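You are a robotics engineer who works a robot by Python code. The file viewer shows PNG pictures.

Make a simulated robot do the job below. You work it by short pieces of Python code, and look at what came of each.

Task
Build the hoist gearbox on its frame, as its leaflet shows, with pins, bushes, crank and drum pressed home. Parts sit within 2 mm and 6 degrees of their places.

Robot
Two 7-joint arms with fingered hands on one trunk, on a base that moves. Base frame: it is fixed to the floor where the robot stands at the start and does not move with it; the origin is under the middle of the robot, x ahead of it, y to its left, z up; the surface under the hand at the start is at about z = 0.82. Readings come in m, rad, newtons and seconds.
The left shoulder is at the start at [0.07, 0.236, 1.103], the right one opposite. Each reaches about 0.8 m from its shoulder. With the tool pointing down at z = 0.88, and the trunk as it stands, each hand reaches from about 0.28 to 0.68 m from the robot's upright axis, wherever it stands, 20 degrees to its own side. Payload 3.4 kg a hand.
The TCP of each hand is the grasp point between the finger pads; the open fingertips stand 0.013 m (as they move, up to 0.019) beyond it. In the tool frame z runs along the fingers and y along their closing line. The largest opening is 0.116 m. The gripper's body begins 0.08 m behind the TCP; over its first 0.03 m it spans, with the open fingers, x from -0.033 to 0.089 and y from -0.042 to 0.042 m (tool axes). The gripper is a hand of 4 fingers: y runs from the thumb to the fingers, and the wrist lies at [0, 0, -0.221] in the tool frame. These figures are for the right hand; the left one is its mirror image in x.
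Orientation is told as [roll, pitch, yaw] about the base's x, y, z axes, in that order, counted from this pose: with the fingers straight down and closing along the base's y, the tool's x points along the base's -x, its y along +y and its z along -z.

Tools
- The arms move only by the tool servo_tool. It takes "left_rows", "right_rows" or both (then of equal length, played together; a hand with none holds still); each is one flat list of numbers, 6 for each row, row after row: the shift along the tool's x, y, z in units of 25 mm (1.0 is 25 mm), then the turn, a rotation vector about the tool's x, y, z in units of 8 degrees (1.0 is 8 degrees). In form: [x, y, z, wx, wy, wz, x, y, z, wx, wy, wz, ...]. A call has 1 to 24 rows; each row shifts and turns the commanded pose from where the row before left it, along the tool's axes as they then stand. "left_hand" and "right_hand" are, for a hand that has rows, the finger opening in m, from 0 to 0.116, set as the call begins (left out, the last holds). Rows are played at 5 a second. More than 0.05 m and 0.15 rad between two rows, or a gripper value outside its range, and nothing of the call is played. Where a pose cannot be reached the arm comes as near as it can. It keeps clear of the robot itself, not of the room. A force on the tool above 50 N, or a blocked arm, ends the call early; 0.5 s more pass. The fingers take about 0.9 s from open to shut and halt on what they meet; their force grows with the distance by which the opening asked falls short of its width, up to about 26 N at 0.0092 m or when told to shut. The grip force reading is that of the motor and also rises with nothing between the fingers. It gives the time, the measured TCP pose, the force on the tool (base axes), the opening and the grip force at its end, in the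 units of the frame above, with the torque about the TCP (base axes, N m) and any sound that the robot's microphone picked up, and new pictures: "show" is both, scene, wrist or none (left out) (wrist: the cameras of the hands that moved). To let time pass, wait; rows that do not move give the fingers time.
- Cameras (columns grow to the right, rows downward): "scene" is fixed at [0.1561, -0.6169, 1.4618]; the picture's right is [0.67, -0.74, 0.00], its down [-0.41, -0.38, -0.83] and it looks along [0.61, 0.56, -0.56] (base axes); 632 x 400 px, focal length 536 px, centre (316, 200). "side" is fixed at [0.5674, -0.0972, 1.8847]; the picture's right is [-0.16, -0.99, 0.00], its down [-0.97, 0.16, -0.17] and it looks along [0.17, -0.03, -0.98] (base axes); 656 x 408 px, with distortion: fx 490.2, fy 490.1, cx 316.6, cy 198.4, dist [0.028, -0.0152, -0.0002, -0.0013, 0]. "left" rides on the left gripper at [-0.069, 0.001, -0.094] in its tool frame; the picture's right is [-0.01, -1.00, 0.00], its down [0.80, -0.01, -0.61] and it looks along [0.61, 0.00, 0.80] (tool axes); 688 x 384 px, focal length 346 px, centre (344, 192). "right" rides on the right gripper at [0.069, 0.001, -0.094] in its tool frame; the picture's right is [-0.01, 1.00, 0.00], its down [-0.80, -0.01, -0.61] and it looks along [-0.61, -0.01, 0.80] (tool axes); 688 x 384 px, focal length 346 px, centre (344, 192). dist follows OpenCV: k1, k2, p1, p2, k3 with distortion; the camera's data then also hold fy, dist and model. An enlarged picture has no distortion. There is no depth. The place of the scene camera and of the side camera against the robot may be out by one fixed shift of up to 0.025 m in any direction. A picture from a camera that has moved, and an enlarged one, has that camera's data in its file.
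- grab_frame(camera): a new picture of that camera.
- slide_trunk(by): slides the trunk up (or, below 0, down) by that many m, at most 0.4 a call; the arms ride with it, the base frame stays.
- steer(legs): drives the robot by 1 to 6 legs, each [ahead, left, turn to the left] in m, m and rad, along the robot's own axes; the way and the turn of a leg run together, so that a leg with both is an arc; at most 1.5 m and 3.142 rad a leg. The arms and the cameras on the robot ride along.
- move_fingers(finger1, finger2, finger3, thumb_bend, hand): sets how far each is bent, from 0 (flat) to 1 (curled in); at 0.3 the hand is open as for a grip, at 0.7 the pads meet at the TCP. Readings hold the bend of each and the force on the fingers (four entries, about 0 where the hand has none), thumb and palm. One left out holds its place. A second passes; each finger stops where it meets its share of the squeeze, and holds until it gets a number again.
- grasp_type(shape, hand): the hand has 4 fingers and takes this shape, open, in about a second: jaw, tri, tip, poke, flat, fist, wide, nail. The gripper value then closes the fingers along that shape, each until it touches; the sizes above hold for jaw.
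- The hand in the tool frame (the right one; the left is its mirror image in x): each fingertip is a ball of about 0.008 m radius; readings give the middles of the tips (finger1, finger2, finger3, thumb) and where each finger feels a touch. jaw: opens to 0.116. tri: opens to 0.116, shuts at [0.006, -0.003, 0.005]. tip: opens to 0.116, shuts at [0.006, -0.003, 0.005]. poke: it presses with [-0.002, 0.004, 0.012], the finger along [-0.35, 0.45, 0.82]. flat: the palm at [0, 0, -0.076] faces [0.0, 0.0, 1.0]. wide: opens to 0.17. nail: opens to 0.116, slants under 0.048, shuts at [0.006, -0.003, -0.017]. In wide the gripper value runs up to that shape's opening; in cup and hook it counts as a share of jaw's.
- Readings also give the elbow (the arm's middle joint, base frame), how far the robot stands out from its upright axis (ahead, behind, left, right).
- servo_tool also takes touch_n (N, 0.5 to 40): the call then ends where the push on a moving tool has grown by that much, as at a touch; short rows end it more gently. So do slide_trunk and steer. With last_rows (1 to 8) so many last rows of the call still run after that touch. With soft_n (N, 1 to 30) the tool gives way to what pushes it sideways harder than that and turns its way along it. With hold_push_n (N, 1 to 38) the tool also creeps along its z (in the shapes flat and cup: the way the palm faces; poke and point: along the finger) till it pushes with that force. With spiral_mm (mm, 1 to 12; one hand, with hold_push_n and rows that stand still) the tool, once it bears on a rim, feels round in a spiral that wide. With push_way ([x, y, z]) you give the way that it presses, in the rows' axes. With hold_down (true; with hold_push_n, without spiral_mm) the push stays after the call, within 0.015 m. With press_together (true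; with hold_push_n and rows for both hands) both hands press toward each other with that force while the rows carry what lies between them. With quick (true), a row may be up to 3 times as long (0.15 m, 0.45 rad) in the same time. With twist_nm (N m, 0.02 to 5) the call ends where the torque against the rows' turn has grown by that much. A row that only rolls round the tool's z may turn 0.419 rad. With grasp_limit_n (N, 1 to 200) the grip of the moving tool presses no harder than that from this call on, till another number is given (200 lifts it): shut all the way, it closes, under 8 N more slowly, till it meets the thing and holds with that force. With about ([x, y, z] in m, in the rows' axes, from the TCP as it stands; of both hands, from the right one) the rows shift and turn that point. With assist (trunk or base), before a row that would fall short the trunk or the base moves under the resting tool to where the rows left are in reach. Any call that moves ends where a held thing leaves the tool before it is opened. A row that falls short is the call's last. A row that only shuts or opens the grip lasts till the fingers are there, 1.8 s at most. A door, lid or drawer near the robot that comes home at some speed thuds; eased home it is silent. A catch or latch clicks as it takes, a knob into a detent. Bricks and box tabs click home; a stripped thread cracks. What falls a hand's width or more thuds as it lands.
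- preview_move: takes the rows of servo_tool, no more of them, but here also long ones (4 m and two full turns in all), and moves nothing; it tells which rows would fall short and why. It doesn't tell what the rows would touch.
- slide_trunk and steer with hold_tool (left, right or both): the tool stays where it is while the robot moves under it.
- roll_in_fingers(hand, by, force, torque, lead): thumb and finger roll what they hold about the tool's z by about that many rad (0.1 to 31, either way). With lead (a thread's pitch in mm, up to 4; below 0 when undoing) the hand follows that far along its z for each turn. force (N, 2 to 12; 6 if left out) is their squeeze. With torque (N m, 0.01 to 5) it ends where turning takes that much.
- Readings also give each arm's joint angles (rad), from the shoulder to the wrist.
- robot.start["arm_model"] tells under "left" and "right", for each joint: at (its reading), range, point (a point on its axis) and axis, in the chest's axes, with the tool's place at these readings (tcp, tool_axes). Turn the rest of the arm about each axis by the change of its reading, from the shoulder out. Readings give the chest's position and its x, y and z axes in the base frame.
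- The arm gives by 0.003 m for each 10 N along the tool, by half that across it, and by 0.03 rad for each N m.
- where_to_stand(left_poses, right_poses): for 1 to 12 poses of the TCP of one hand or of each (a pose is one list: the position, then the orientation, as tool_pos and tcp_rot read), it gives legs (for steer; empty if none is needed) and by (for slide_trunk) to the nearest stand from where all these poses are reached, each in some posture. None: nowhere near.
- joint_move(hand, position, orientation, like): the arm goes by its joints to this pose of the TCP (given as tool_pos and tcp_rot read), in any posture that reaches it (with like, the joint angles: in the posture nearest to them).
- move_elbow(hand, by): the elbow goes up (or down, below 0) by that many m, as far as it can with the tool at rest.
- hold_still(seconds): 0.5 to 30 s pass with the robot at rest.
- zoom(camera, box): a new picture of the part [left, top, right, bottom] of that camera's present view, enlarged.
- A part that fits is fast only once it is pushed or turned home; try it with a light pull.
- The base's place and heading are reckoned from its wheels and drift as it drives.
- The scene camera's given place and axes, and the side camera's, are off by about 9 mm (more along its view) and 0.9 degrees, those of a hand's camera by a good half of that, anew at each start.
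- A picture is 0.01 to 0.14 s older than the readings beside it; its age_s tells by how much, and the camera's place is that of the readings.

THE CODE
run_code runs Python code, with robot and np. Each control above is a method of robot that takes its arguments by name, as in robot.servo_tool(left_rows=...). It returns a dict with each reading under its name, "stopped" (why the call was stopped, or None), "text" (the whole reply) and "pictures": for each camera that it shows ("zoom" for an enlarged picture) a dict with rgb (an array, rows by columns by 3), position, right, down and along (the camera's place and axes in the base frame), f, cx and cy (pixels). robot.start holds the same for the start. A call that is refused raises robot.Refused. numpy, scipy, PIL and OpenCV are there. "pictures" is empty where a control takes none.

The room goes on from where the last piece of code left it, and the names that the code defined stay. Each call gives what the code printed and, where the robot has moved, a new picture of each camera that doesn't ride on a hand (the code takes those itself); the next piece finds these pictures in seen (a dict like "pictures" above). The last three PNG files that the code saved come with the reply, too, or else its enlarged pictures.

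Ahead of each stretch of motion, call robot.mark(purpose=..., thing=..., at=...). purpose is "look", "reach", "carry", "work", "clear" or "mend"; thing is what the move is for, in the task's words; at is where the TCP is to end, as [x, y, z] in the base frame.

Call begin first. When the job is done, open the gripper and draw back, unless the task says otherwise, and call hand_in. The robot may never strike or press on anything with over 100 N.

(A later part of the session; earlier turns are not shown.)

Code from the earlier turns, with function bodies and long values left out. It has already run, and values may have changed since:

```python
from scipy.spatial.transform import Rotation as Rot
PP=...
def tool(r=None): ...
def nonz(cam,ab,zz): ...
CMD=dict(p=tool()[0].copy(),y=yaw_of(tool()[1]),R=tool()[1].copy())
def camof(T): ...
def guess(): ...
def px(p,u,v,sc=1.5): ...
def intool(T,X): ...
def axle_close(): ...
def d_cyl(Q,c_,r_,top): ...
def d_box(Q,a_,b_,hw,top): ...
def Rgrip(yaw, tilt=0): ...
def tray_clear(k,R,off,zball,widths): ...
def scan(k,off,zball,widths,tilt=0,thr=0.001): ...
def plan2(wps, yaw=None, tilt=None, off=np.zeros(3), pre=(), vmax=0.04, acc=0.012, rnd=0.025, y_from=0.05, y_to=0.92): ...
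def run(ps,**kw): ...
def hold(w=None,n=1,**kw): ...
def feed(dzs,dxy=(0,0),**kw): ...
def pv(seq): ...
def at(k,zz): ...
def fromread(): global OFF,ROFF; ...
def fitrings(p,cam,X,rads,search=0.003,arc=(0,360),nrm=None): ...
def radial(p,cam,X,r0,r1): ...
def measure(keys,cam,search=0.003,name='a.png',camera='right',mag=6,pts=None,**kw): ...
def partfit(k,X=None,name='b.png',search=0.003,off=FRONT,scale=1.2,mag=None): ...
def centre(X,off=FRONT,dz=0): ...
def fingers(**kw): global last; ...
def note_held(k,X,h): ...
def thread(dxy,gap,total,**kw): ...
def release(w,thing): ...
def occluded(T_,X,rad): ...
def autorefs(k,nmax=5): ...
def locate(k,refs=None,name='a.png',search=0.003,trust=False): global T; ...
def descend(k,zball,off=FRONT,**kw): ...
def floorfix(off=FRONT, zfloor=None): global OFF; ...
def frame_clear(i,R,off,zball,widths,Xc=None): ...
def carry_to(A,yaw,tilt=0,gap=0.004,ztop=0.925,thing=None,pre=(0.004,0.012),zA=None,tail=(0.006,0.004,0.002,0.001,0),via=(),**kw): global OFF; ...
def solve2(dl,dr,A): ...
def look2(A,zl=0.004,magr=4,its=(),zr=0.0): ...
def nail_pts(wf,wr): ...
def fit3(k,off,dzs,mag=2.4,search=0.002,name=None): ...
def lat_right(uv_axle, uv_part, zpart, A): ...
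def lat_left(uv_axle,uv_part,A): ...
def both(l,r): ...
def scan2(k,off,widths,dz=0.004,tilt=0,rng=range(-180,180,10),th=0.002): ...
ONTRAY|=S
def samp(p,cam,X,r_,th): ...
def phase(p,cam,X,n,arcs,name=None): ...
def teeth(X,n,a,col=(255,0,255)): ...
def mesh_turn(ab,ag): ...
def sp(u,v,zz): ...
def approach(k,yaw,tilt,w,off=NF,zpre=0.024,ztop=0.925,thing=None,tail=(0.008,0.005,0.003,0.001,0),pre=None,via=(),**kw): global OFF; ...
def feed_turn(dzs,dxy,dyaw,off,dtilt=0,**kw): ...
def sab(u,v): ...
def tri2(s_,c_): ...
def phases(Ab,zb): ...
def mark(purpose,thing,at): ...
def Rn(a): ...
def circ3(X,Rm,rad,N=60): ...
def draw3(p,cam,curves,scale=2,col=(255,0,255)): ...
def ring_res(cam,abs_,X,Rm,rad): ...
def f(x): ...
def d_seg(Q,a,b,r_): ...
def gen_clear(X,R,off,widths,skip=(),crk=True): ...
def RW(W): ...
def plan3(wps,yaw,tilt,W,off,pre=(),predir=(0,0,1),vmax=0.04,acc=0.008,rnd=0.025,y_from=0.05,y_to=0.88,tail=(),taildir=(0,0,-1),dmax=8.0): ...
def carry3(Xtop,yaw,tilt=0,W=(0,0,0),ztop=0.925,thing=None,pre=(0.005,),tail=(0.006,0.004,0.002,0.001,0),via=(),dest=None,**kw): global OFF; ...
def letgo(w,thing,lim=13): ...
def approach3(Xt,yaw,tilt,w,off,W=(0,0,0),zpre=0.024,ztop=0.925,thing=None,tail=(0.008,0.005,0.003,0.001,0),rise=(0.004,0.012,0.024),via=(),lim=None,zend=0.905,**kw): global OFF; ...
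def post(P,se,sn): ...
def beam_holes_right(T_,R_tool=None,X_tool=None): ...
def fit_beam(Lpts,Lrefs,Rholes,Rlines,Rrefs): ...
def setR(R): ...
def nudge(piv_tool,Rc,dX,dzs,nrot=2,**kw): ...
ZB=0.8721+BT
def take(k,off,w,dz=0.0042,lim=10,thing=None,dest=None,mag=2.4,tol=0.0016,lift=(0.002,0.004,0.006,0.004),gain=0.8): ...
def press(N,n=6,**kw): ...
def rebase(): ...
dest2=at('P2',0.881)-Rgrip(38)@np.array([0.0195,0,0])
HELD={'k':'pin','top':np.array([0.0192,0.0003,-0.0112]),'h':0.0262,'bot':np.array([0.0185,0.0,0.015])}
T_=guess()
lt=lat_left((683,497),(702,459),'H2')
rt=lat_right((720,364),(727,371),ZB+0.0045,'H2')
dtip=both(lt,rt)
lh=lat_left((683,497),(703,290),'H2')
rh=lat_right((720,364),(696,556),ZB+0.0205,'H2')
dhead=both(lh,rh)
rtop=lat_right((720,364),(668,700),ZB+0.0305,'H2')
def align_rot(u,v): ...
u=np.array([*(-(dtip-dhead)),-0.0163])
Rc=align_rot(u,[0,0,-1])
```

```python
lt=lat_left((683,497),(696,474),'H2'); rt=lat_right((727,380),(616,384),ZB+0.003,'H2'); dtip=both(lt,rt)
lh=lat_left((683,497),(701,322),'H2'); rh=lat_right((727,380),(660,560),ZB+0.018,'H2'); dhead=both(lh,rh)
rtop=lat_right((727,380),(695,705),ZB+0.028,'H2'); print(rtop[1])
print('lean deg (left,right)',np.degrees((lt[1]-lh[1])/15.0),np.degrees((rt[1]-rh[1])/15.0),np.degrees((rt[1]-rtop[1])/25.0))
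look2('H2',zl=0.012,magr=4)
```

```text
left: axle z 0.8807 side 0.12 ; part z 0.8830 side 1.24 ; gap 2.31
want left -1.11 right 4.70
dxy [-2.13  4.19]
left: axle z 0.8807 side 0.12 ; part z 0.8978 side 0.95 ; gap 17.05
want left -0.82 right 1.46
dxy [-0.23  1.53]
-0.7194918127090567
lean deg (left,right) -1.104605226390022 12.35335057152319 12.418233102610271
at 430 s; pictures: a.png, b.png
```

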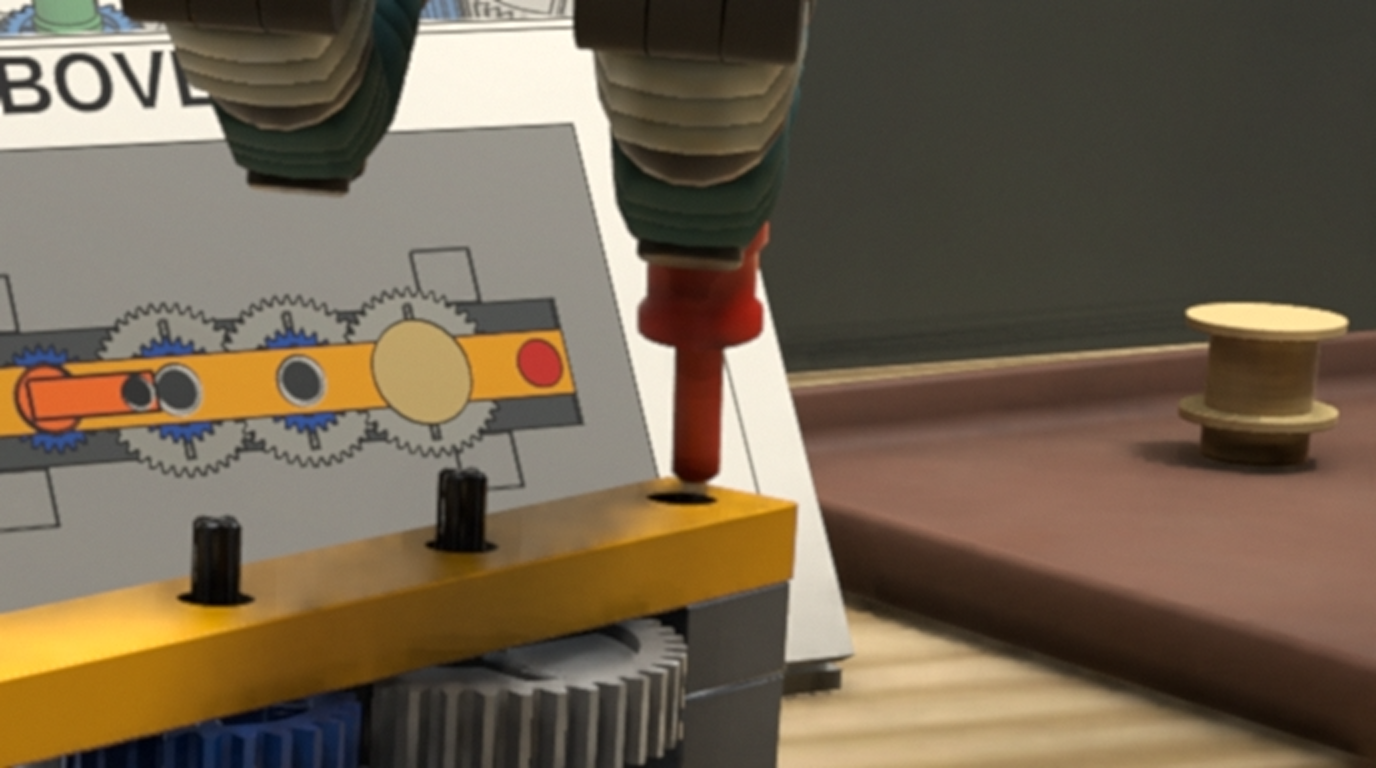

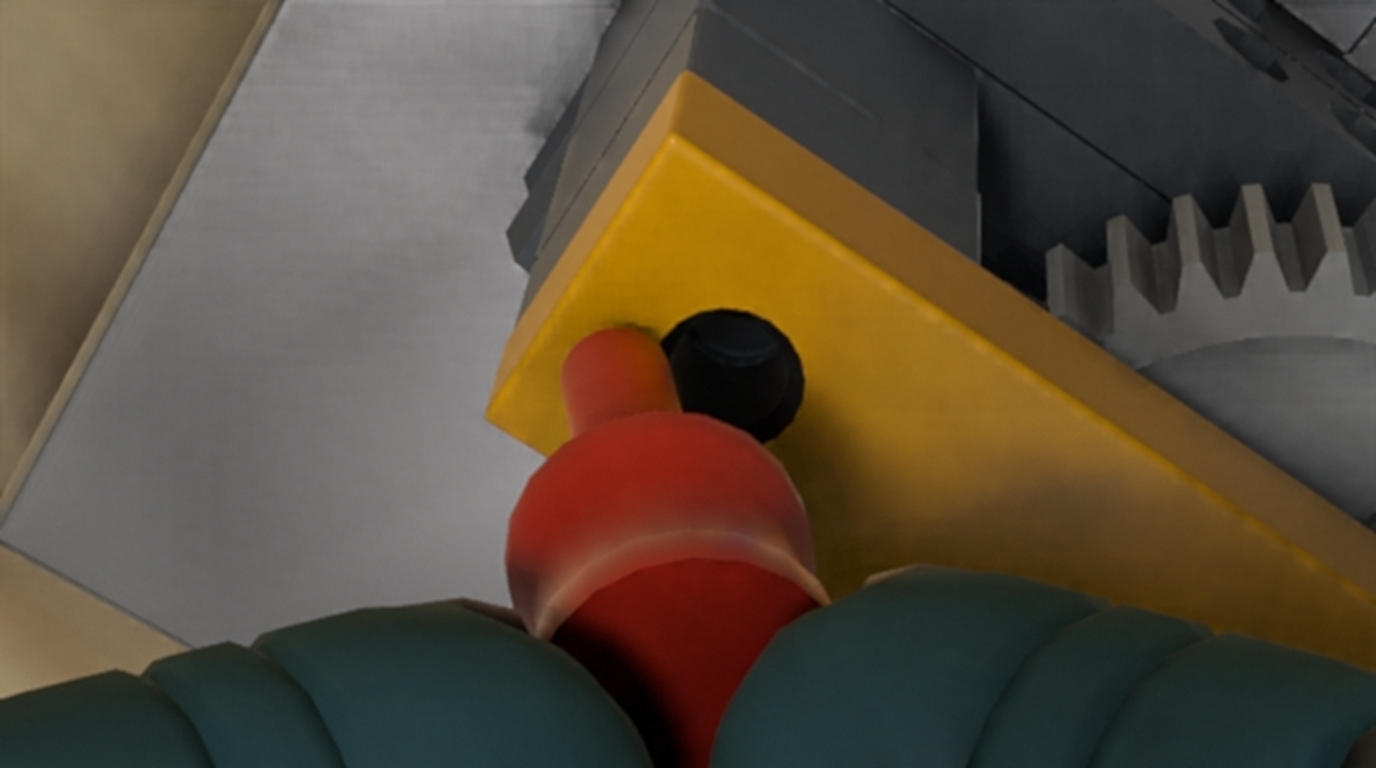

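```python
xh=np.array([-np.cos(np.radians(38)),-np.sin(np.radians(38)),0])
tipT=np.array([0.0205,-0.003,0.0155])
nudge(tipT,RW(xh*np.radians(-3.5)),dtip*0.95,[0,0.0002,0.0003,0],nrot=3,touch_n=3)
look2('H2',zl=0.012,magr=4)
```

```text
clock: 430.7 ; tool_pos: [0.7403, 0.0551, 0.8989] ; tcp_rot: [0.005, -0.046, 0.658] ; force: [-0.3, 0.7, -0.4] ; moment: [0.0, -0.03, 0.01] ; width: 0.0007 ; grasp_force: 8.0 ; finger forces: [6.9, 0.0, 0.0, 0.0, 6.9, 0.1] ; fingertips: [[0.0192, 0.0088, -0.0173], [-0.0194, 0.0059, -0.0188], [-0.0192, -0.0067, -0.0191], [0.019, -0.0084, -0.0184]] ; touch: [[0.019, 0.006, -0.0097], -, -, [0.019, -0.0065, -0.0097]] ; joint angles: [1.22, 0.923, -1.07, 1.731, 1.361, -1.777, -0.794] ; right joints allow a turn about the tool's z of: [3.84, -2.094]
meas-cmd [-0.5 -2.4 -2.5] [-5. -0. -4.]
at 431 s; pictures: scene, side, a.png, b.png
```

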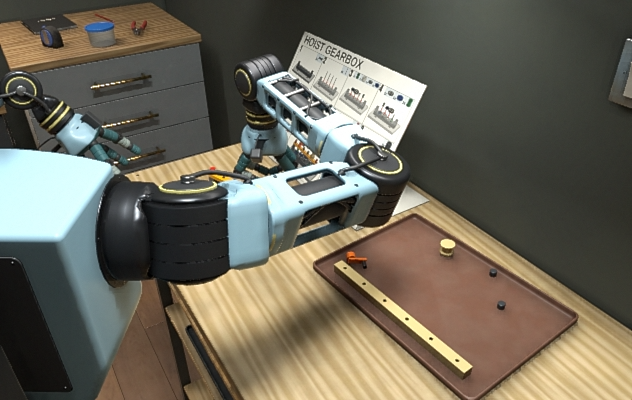

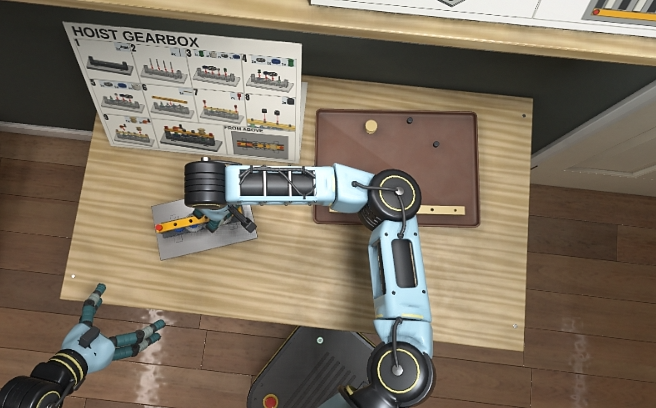

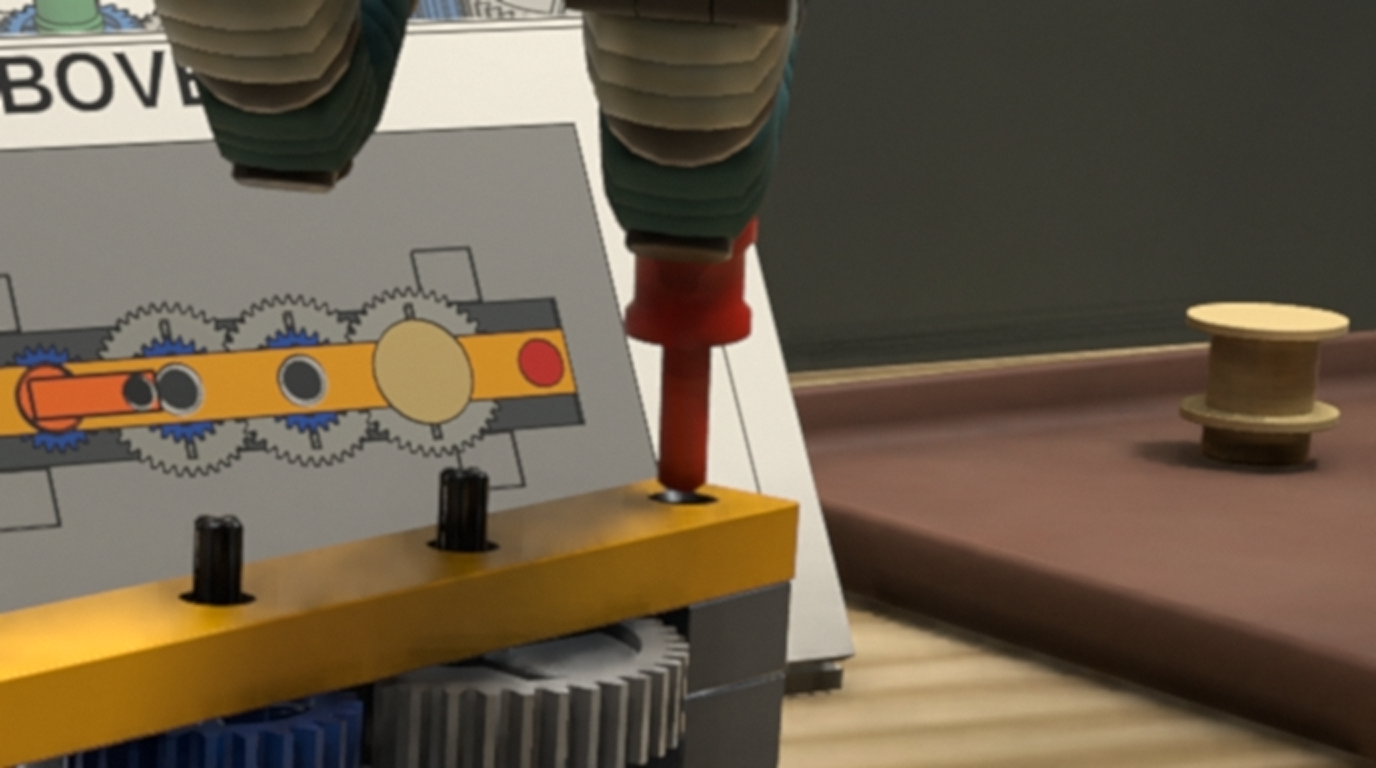

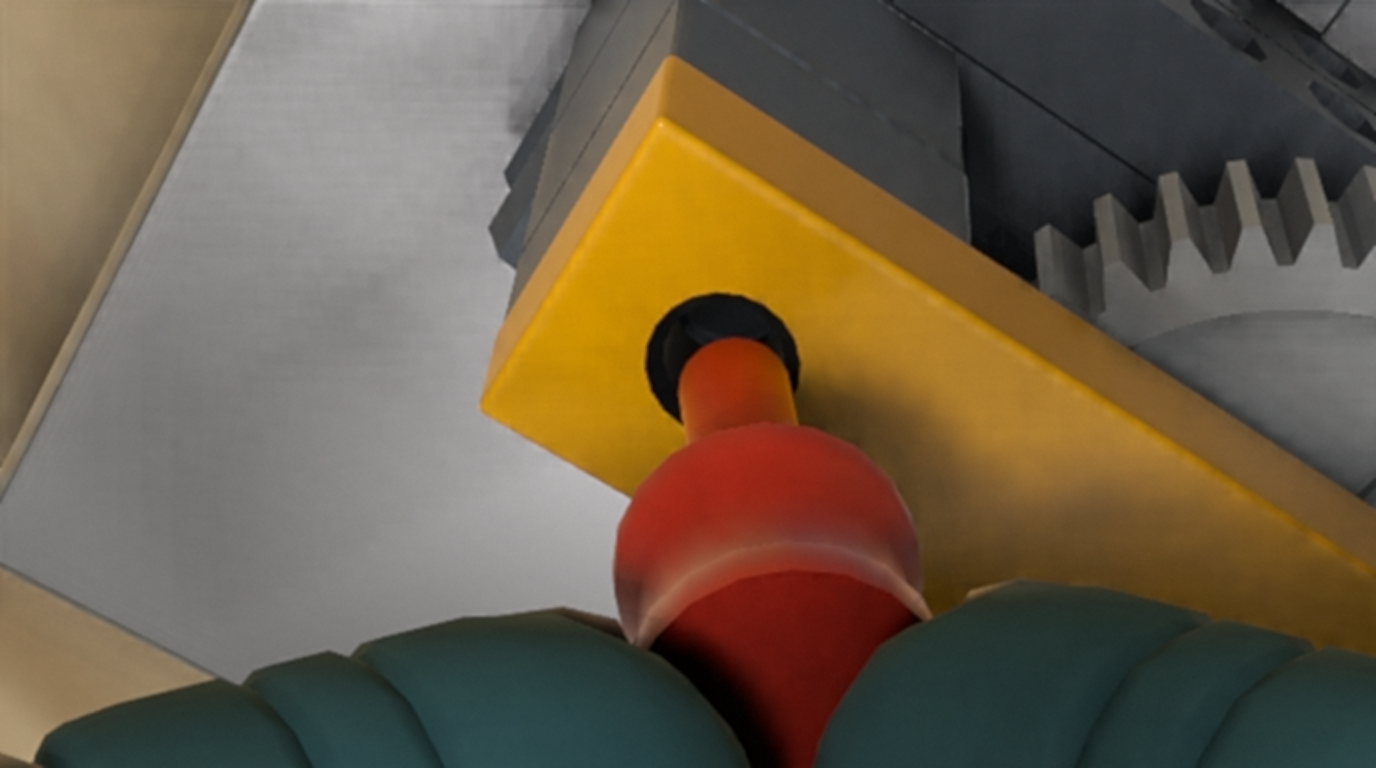

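```python
lt=lat_left((684,497),(682,486),'H2'); rt=lat_right((723,366),(735,394),ZB+0.002,'H2'); dtip=both(lt,rt)
lh=lat_left((684,497),(689,328),'H2'); rh=lat_right((723,366),(767,570),ZB+0.0175,'H2'); dhead=both(lh,rh)
rtop=lat_right((723,366),(790,715),ZB+0.0275,'H2'); dtop=both(lh,rtop)
def slide(pts,**kw):
    p0=CMD['p'].copy(); return run([(p0+np.array([q[0],q[1],-q[2]]),CMD['R'],CMD['y'],CMD['t']) for q in pts],**kw)
fr=[0,0,0.05,0.2,0.4,0.6,0.75,0.8]; zs=[0.0005,0.0013,0.0021,0.0029,0.0037,0.0044,0.005,0.0054]
slide([[*(dtip+(dtop-dtip)*f),zz] for f,zz in zip(fr,zs)],touch_n=3)
look2('H2',zl=0.012,magr=4)
```

```text
left: axle z 0.8807 side 0.22 ; part z 0.8818 side -0.02 ; gap 1.07
want left 0.24 right -0.63
dxy [ 0.2  -0.61]
left: axle z 0.8807 side 0.22 ; part z 0.8972 side -0.14 ; gap 16.43
want left 0.36 right -2.44
dxy [ 1.3  -2.07]
want left 0.36 right -3.59
dxy [ 2.06 -2.96]
clock: 432.4 ; tool_pos: [0.7391, 0.0558, 0.8972] ; tcp_rot: [0.006, -0.042, 0.654] ; force: [0.2, 1.0, 2.8] ; moment: [-0.01, 0.08, 0.0] ; width: 0.0007 ; grasp_force: 8.5 ; finger forces: [8.0, 0.0, 0.0, 0.0, 8.2, 0.1] ; fingertips: [[0.0186, 0.0084, -0.0187], [-0.0194, 0.0059, -0.0188], [-0.0192, -0.0067, -0.0191], [0.0196, -0.0094, -0.0156]] ; touch: [[0.0196, 0.0051, -0.0095], -, -, [0.0197, -0.0068, -0.0084]] ; joint angles: [1.215, 0.925, -1.07, 1.73, 1.361, -1.772, -0.798] ; right joints allow a turn about the tool's z of: [3.84, -2.094] ; stopped in row 6 (right hand): the force on the tool changed by as much as was asked; the commanded pose now lies on the row's line, as far along as the tool got
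meas-cmd [-2.6 -0.3 -0.7] [-6.  3. -8.]
at 432 s; pictures: scene, side, a.png, b.png
```

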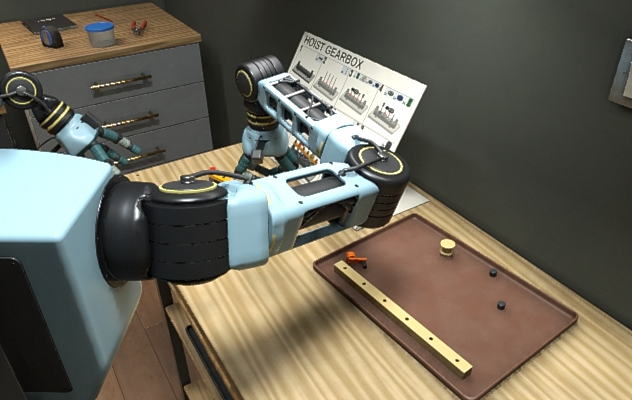

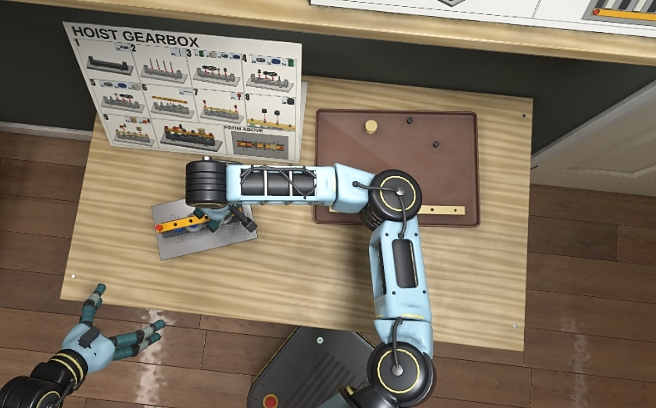

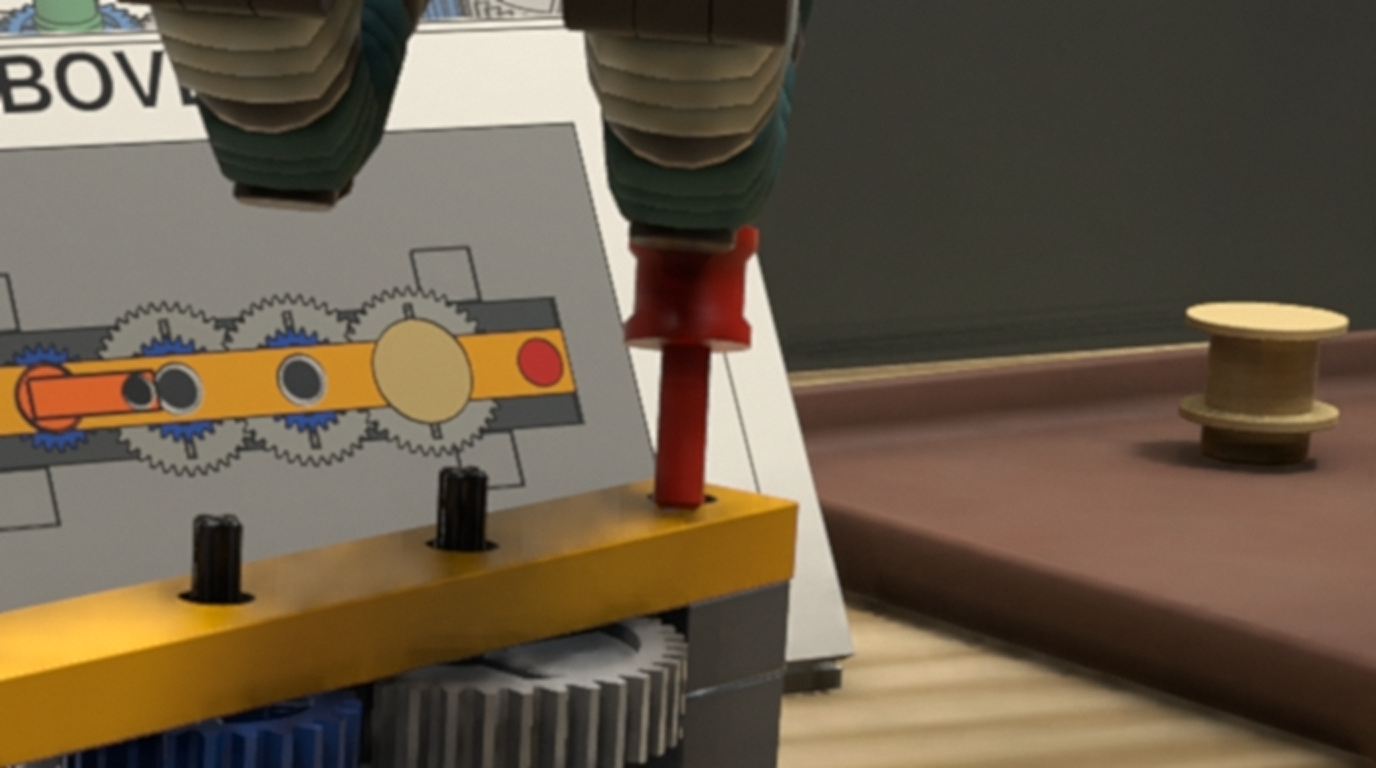

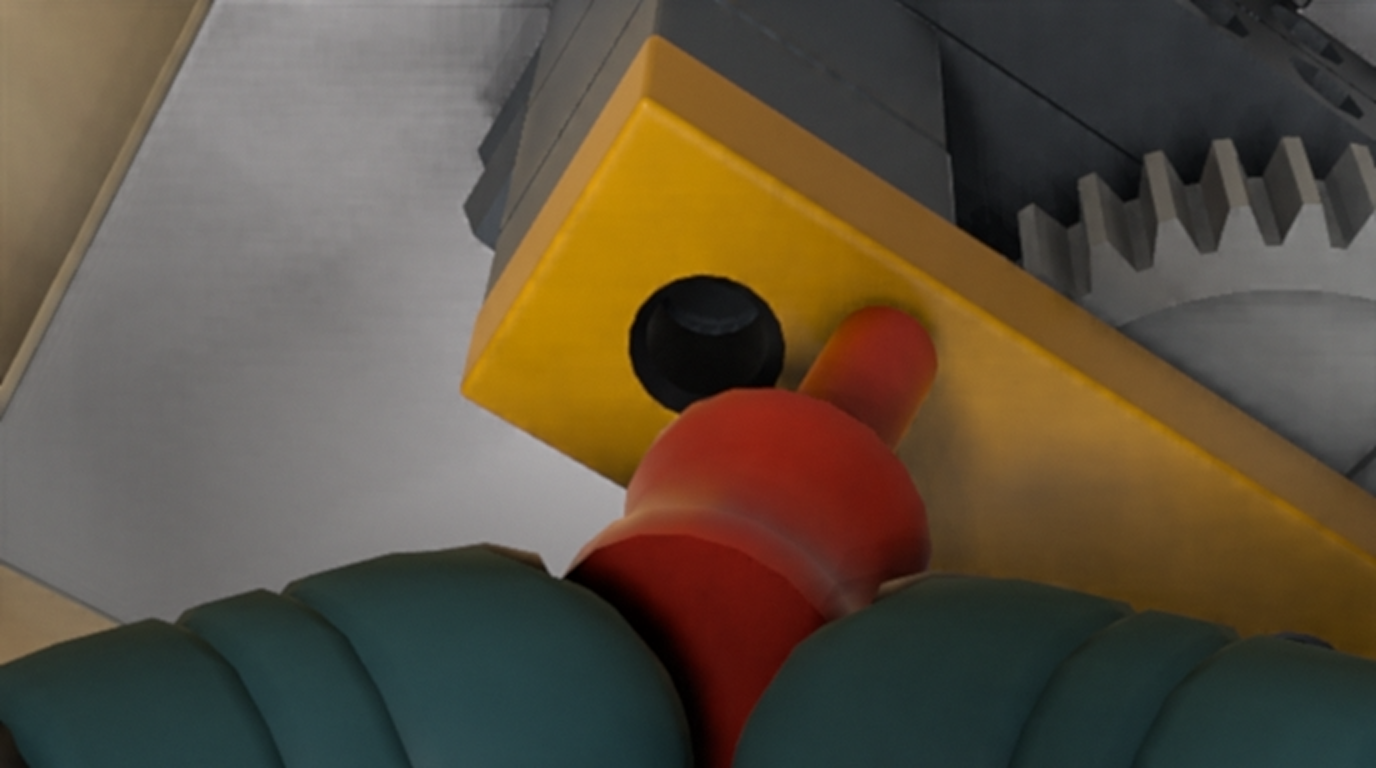

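```python
MEND=True
yh=np.array([-np.sin(np.radians(38)),np.cos(np.radians(38)),0])
mark('work','red pin',tool()[0]+yh*0.007+[0,0,0.002])
slide([[*(yh[:2]*s*1e-3),-zz*1e-3] for s,zz in [(1.5,0.7),(3.5,1.3),(5.5,1.7),(7,1.8),(7,1.8)]])
look2('H2',zl=0.012,magr=4)
```

```text
clock: 433.7 ; tool_pos: [0.7343, 0.061, 0.8988] ; tcp_rot: [0.005, -0.045, 0.655] ; force: [0.0, -1.1, 0.8] ; moment: [-0.02, -0.01, -0.03] ; width: 0.0001 ; grasp_force: 8.1 ; finger forces: [7.1, 0.0, 0.0, 0.0, 6.2, 0.1] ; fingertips: [[0.0187, 0.0101, -0.0152], [-0.0194, 0.0059, -0.0188], [-0.0192, -0.0067, -0.0191], [0.0184, -0.0067, -0.0185]] ; touch: [[0.0185, 0.0069, -0.0071], -, -, [0.0189, -0.0038, -0.0108]] ; joint angles: [1.218, 0.909, -1.072, 1.733, 1.358, -1.778, -0.778] ; right joints allow a turn about the tool's z of: [3.84, -2.094]
meas-cmd [-3.1 -0.6 -0.9] [-5.  0. -7.]
at 434 s; pictures: scene, side, a.png, b.png
```

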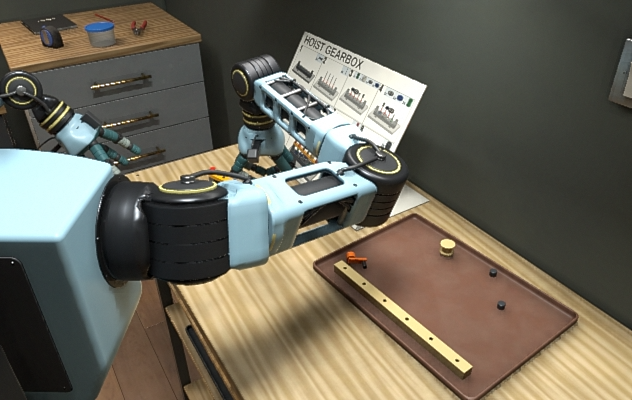

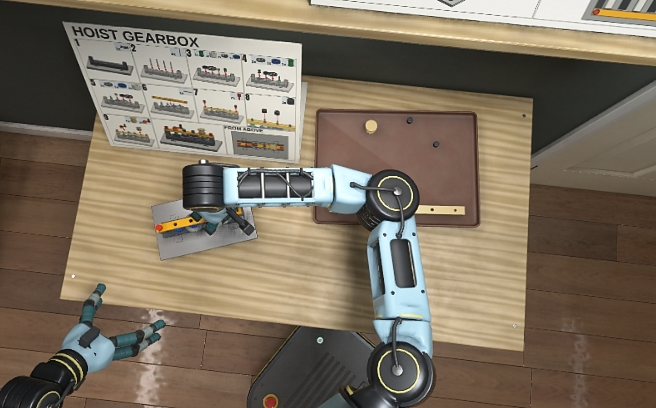

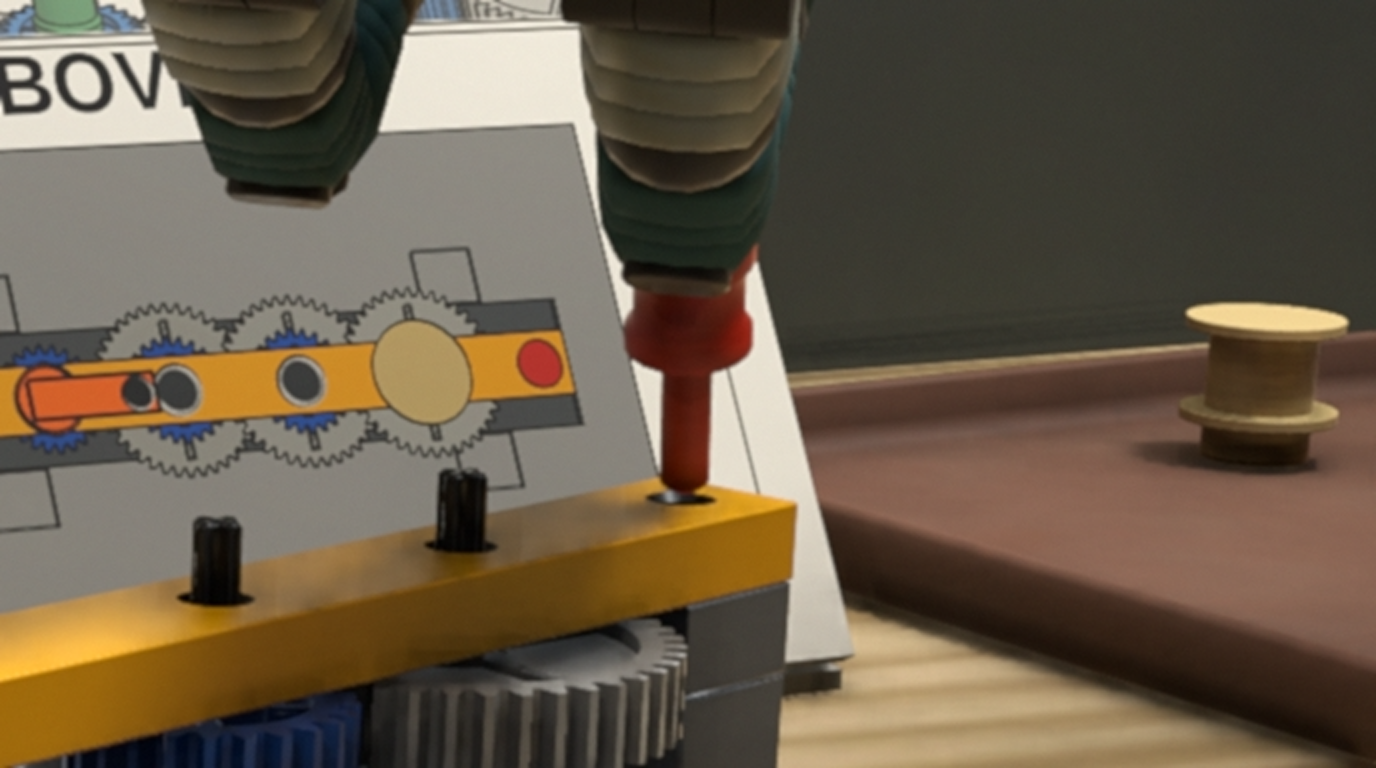

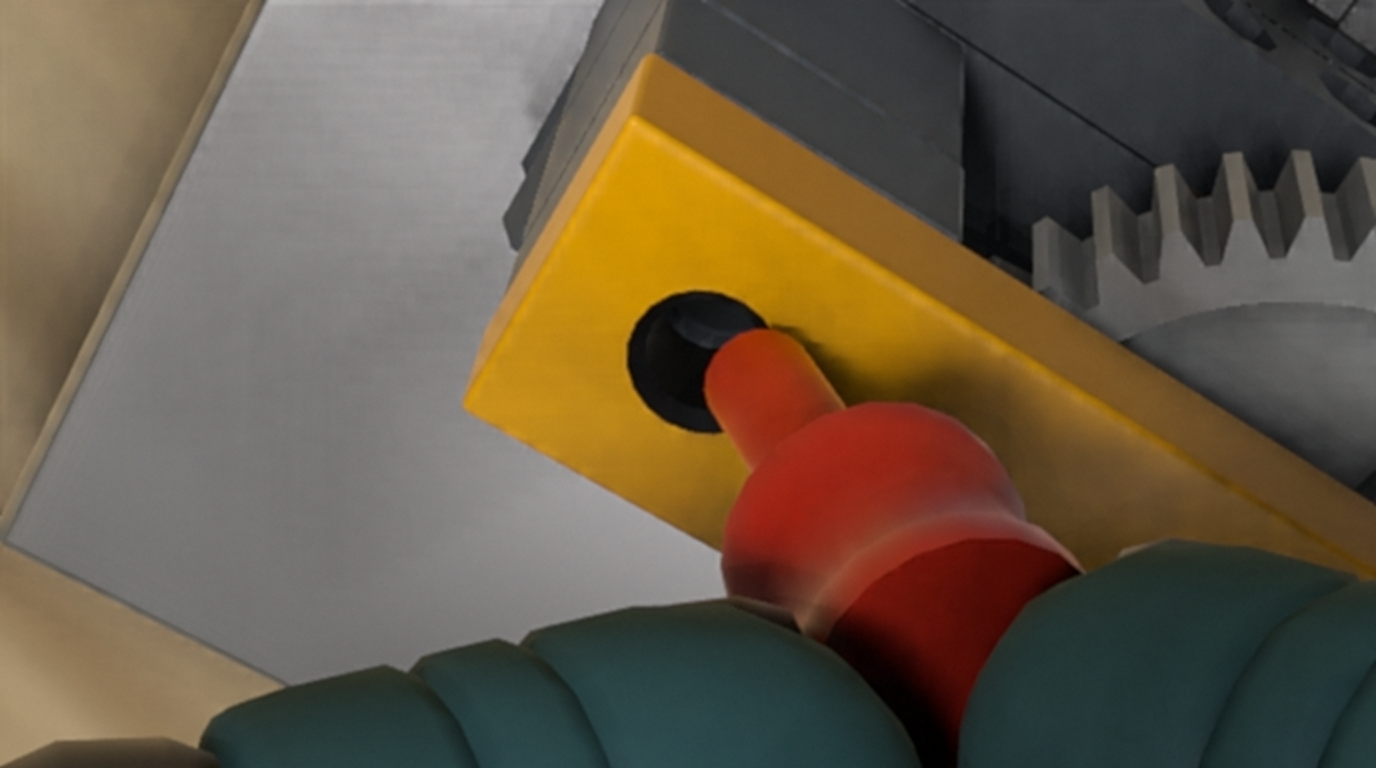

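```python
T_=guess(); Xh=nonz(camof(T_),px(look2.r,704,362,2),ZB+0.001); q=intool(T_,Xh); print((q*1e3).round(2))
sh=q[1]-0.0002
mark('carry','red pin',tool()[0]+yh*sh+[0,0,0.002])
pts=[[*(yh[:2]*sh*f),-zz*1e-3] for f,zz in [(0,1.5),(0.2,2.5),(0.5,2.5),(0.8,2.5),(1,2.5),(1,2.5)]]
slide(pts,grasp_limit_n=4.5)
look2('H2',zl=0.012,magr=4)
```

```text
[21.5  -9.14 14.66]
clock: 435.0 ; tool_pos: [0.7402, 0.0539, 0.9001] ; tcp_rot: [0.005, -0.046, 0.656] ; force: [-1.0, -0.1, 0.1] ; moment: [-0.02, 0.02, 0.0] ; width: 0.0 ; grasp_force: 3.9 ; finger forces: [4.2, 0.0, 0.1, 0.0, 4.0, 0.0] ; fingertips: [[0.0191, 0.0093, -0.0167], [-0.0192, 0.0072, -0.0187], [-0.0191, -0.0065, -0.0176], [0.0192, -0.0092, -0.0171]] ; touch: [[0.0192, 0.0061, -0.0086], -, -, [0.0189, -0.0063, -0.0091]] ; joint angles: [1.218, 0.927, -1.063, 1.73, 1.365, -1.78, -0.799] ; right joints allow a turn about the tool's z of: [3.84, -2.094]
meas-cmd [-2.9 -0.4 -2.1] [-5. -0. -6.]
at 435 s; pictures: scene, side, a.png, b.png
```

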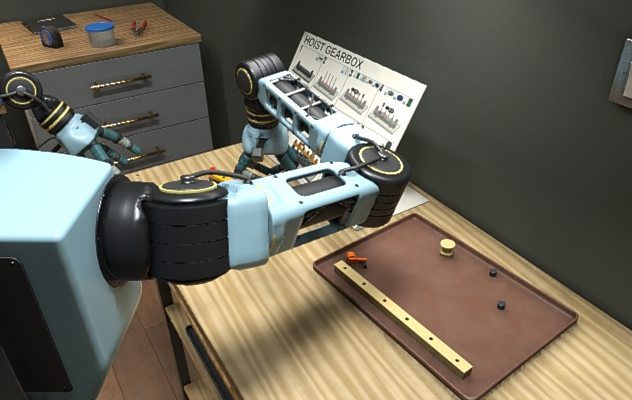

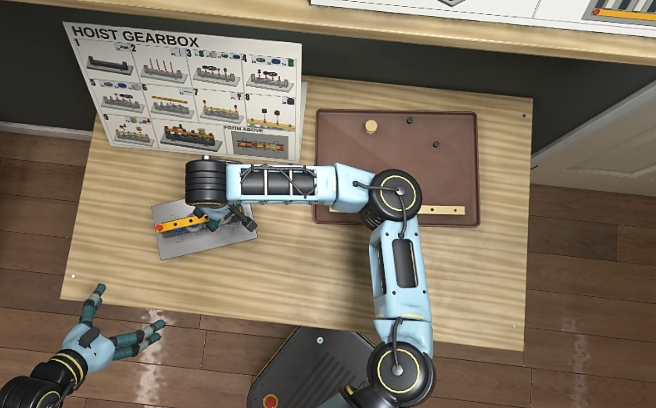

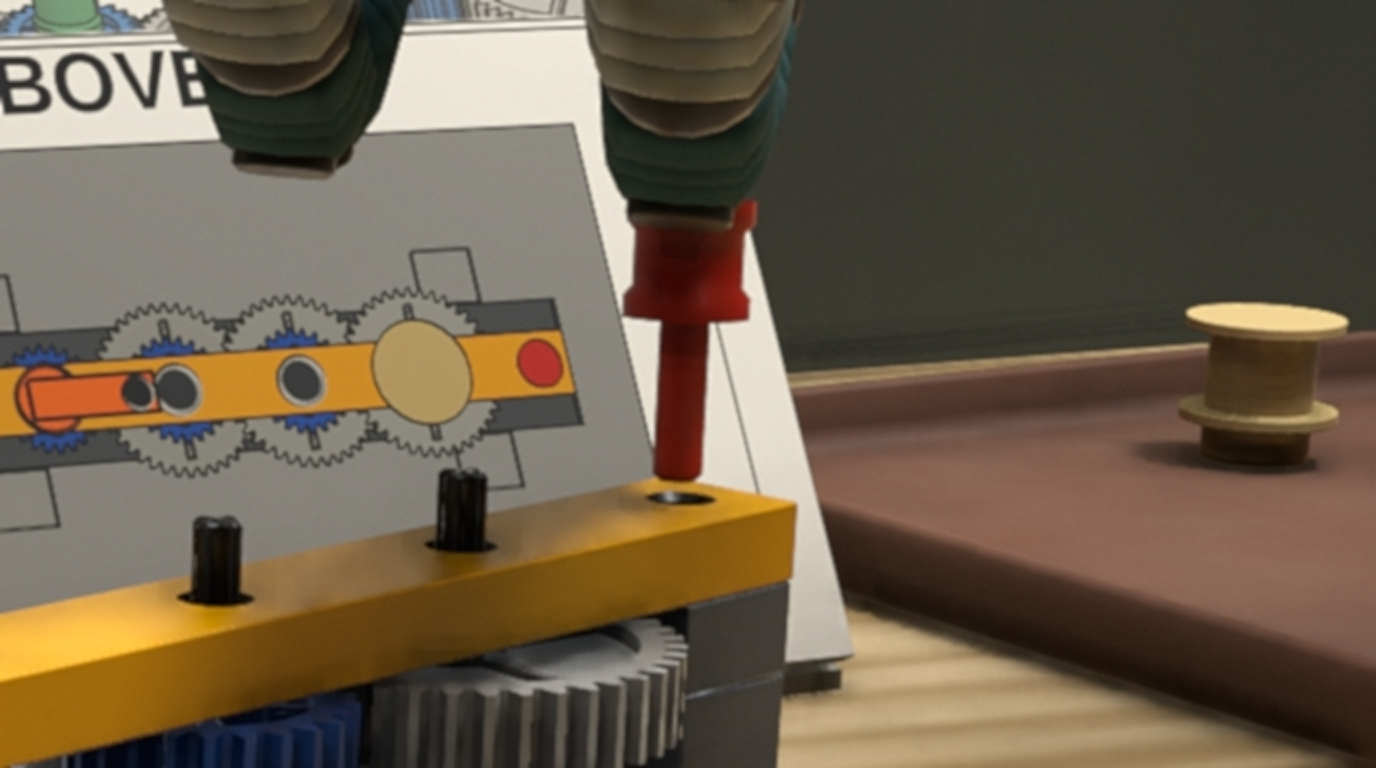

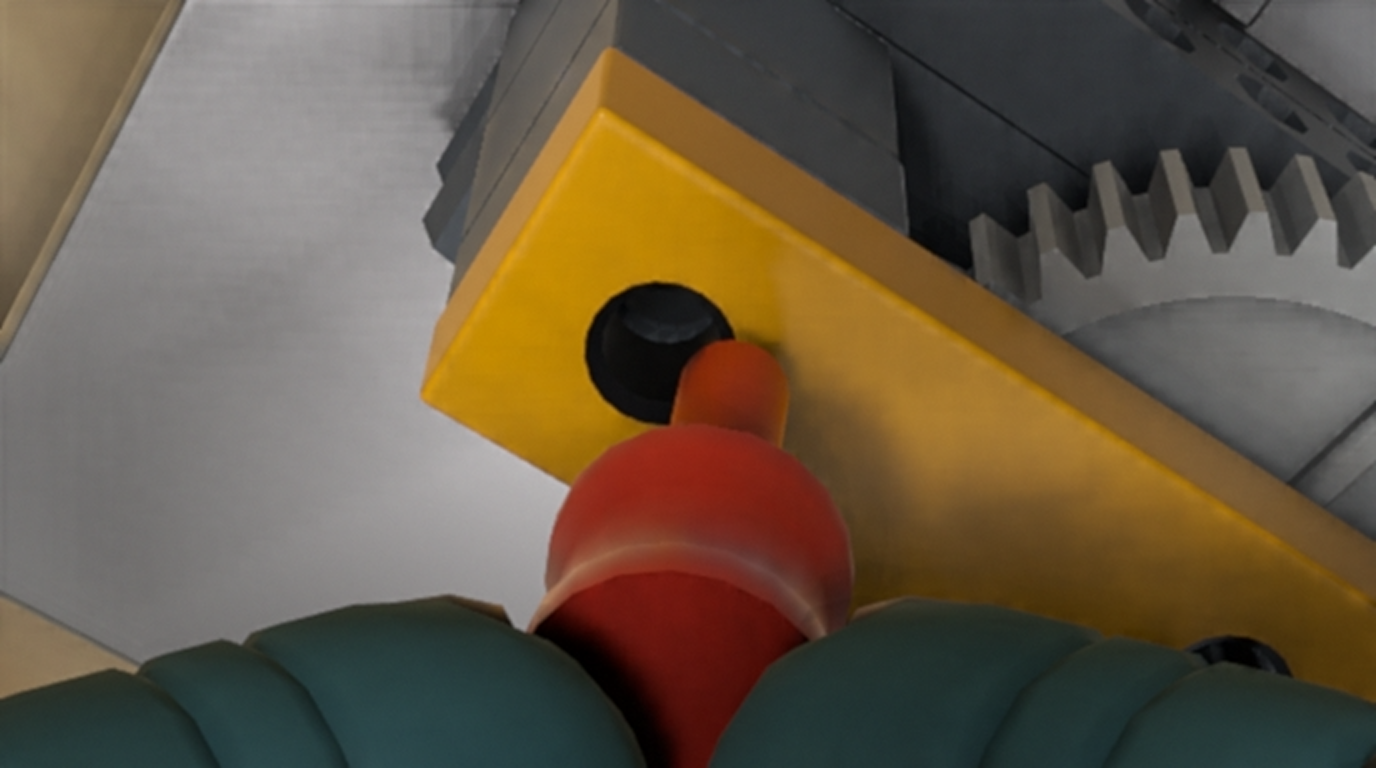

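```python
lt=lat_left((681,497),(678,476),'H2'); rt=lat_right((660,352),(733,396),ZB+0.003,'H2'); dtip=both(lt,rt)
feed([0,0.0003,0,0],dxy=dtip*0.95)
look2('H2',zl=0.012,magr=4)
```

```text
left: axle z 0.8807 side -0.06 ; part z 0.8828 side -0.45 ; gap 2.05
want left 0.39 right -3.29
dxy [ 1.84 -2.73]
clock: 435.9 ; tool_pos: [0.7427, 0.0502, 0.9] ; tcp_rot: [0.006, -0.045, 0.654] ; force: [-0.6, 0.2, -0.2] ; mean force: [0.11, -0.14, -0.41] ; moment: [0.03, -0.03, -0.01] ; width: 0.0 ; grasp_force: 4.6 ; finger forces: [4.3, 0.1, 0.0, 0.0, 4.0, 0.1] ; fingertips: [[0.0191, 0.0093, -0.0167], [-0.0192, 0.0072, -0.0187], [-0.0191, -0.0065, -0.0176], [0.0192, -0.0092, -0.0171]] ; touch: [[0.0188, 0.0065, -0.01], -, -, [0.0184, -0.0063, -0.0088]] ; joint angles: [1.215, 0.939, -1.061, 1.731, 1.365, -1.777, -0.808] ; right joints allow a turn about the tool's z of: [3.84, -2.094]
meas-cmd [-2.2 -1.5 -1.9] [-4.  1. -8.]
at 436 s; pictures: scene, side, a.png, b.png
```

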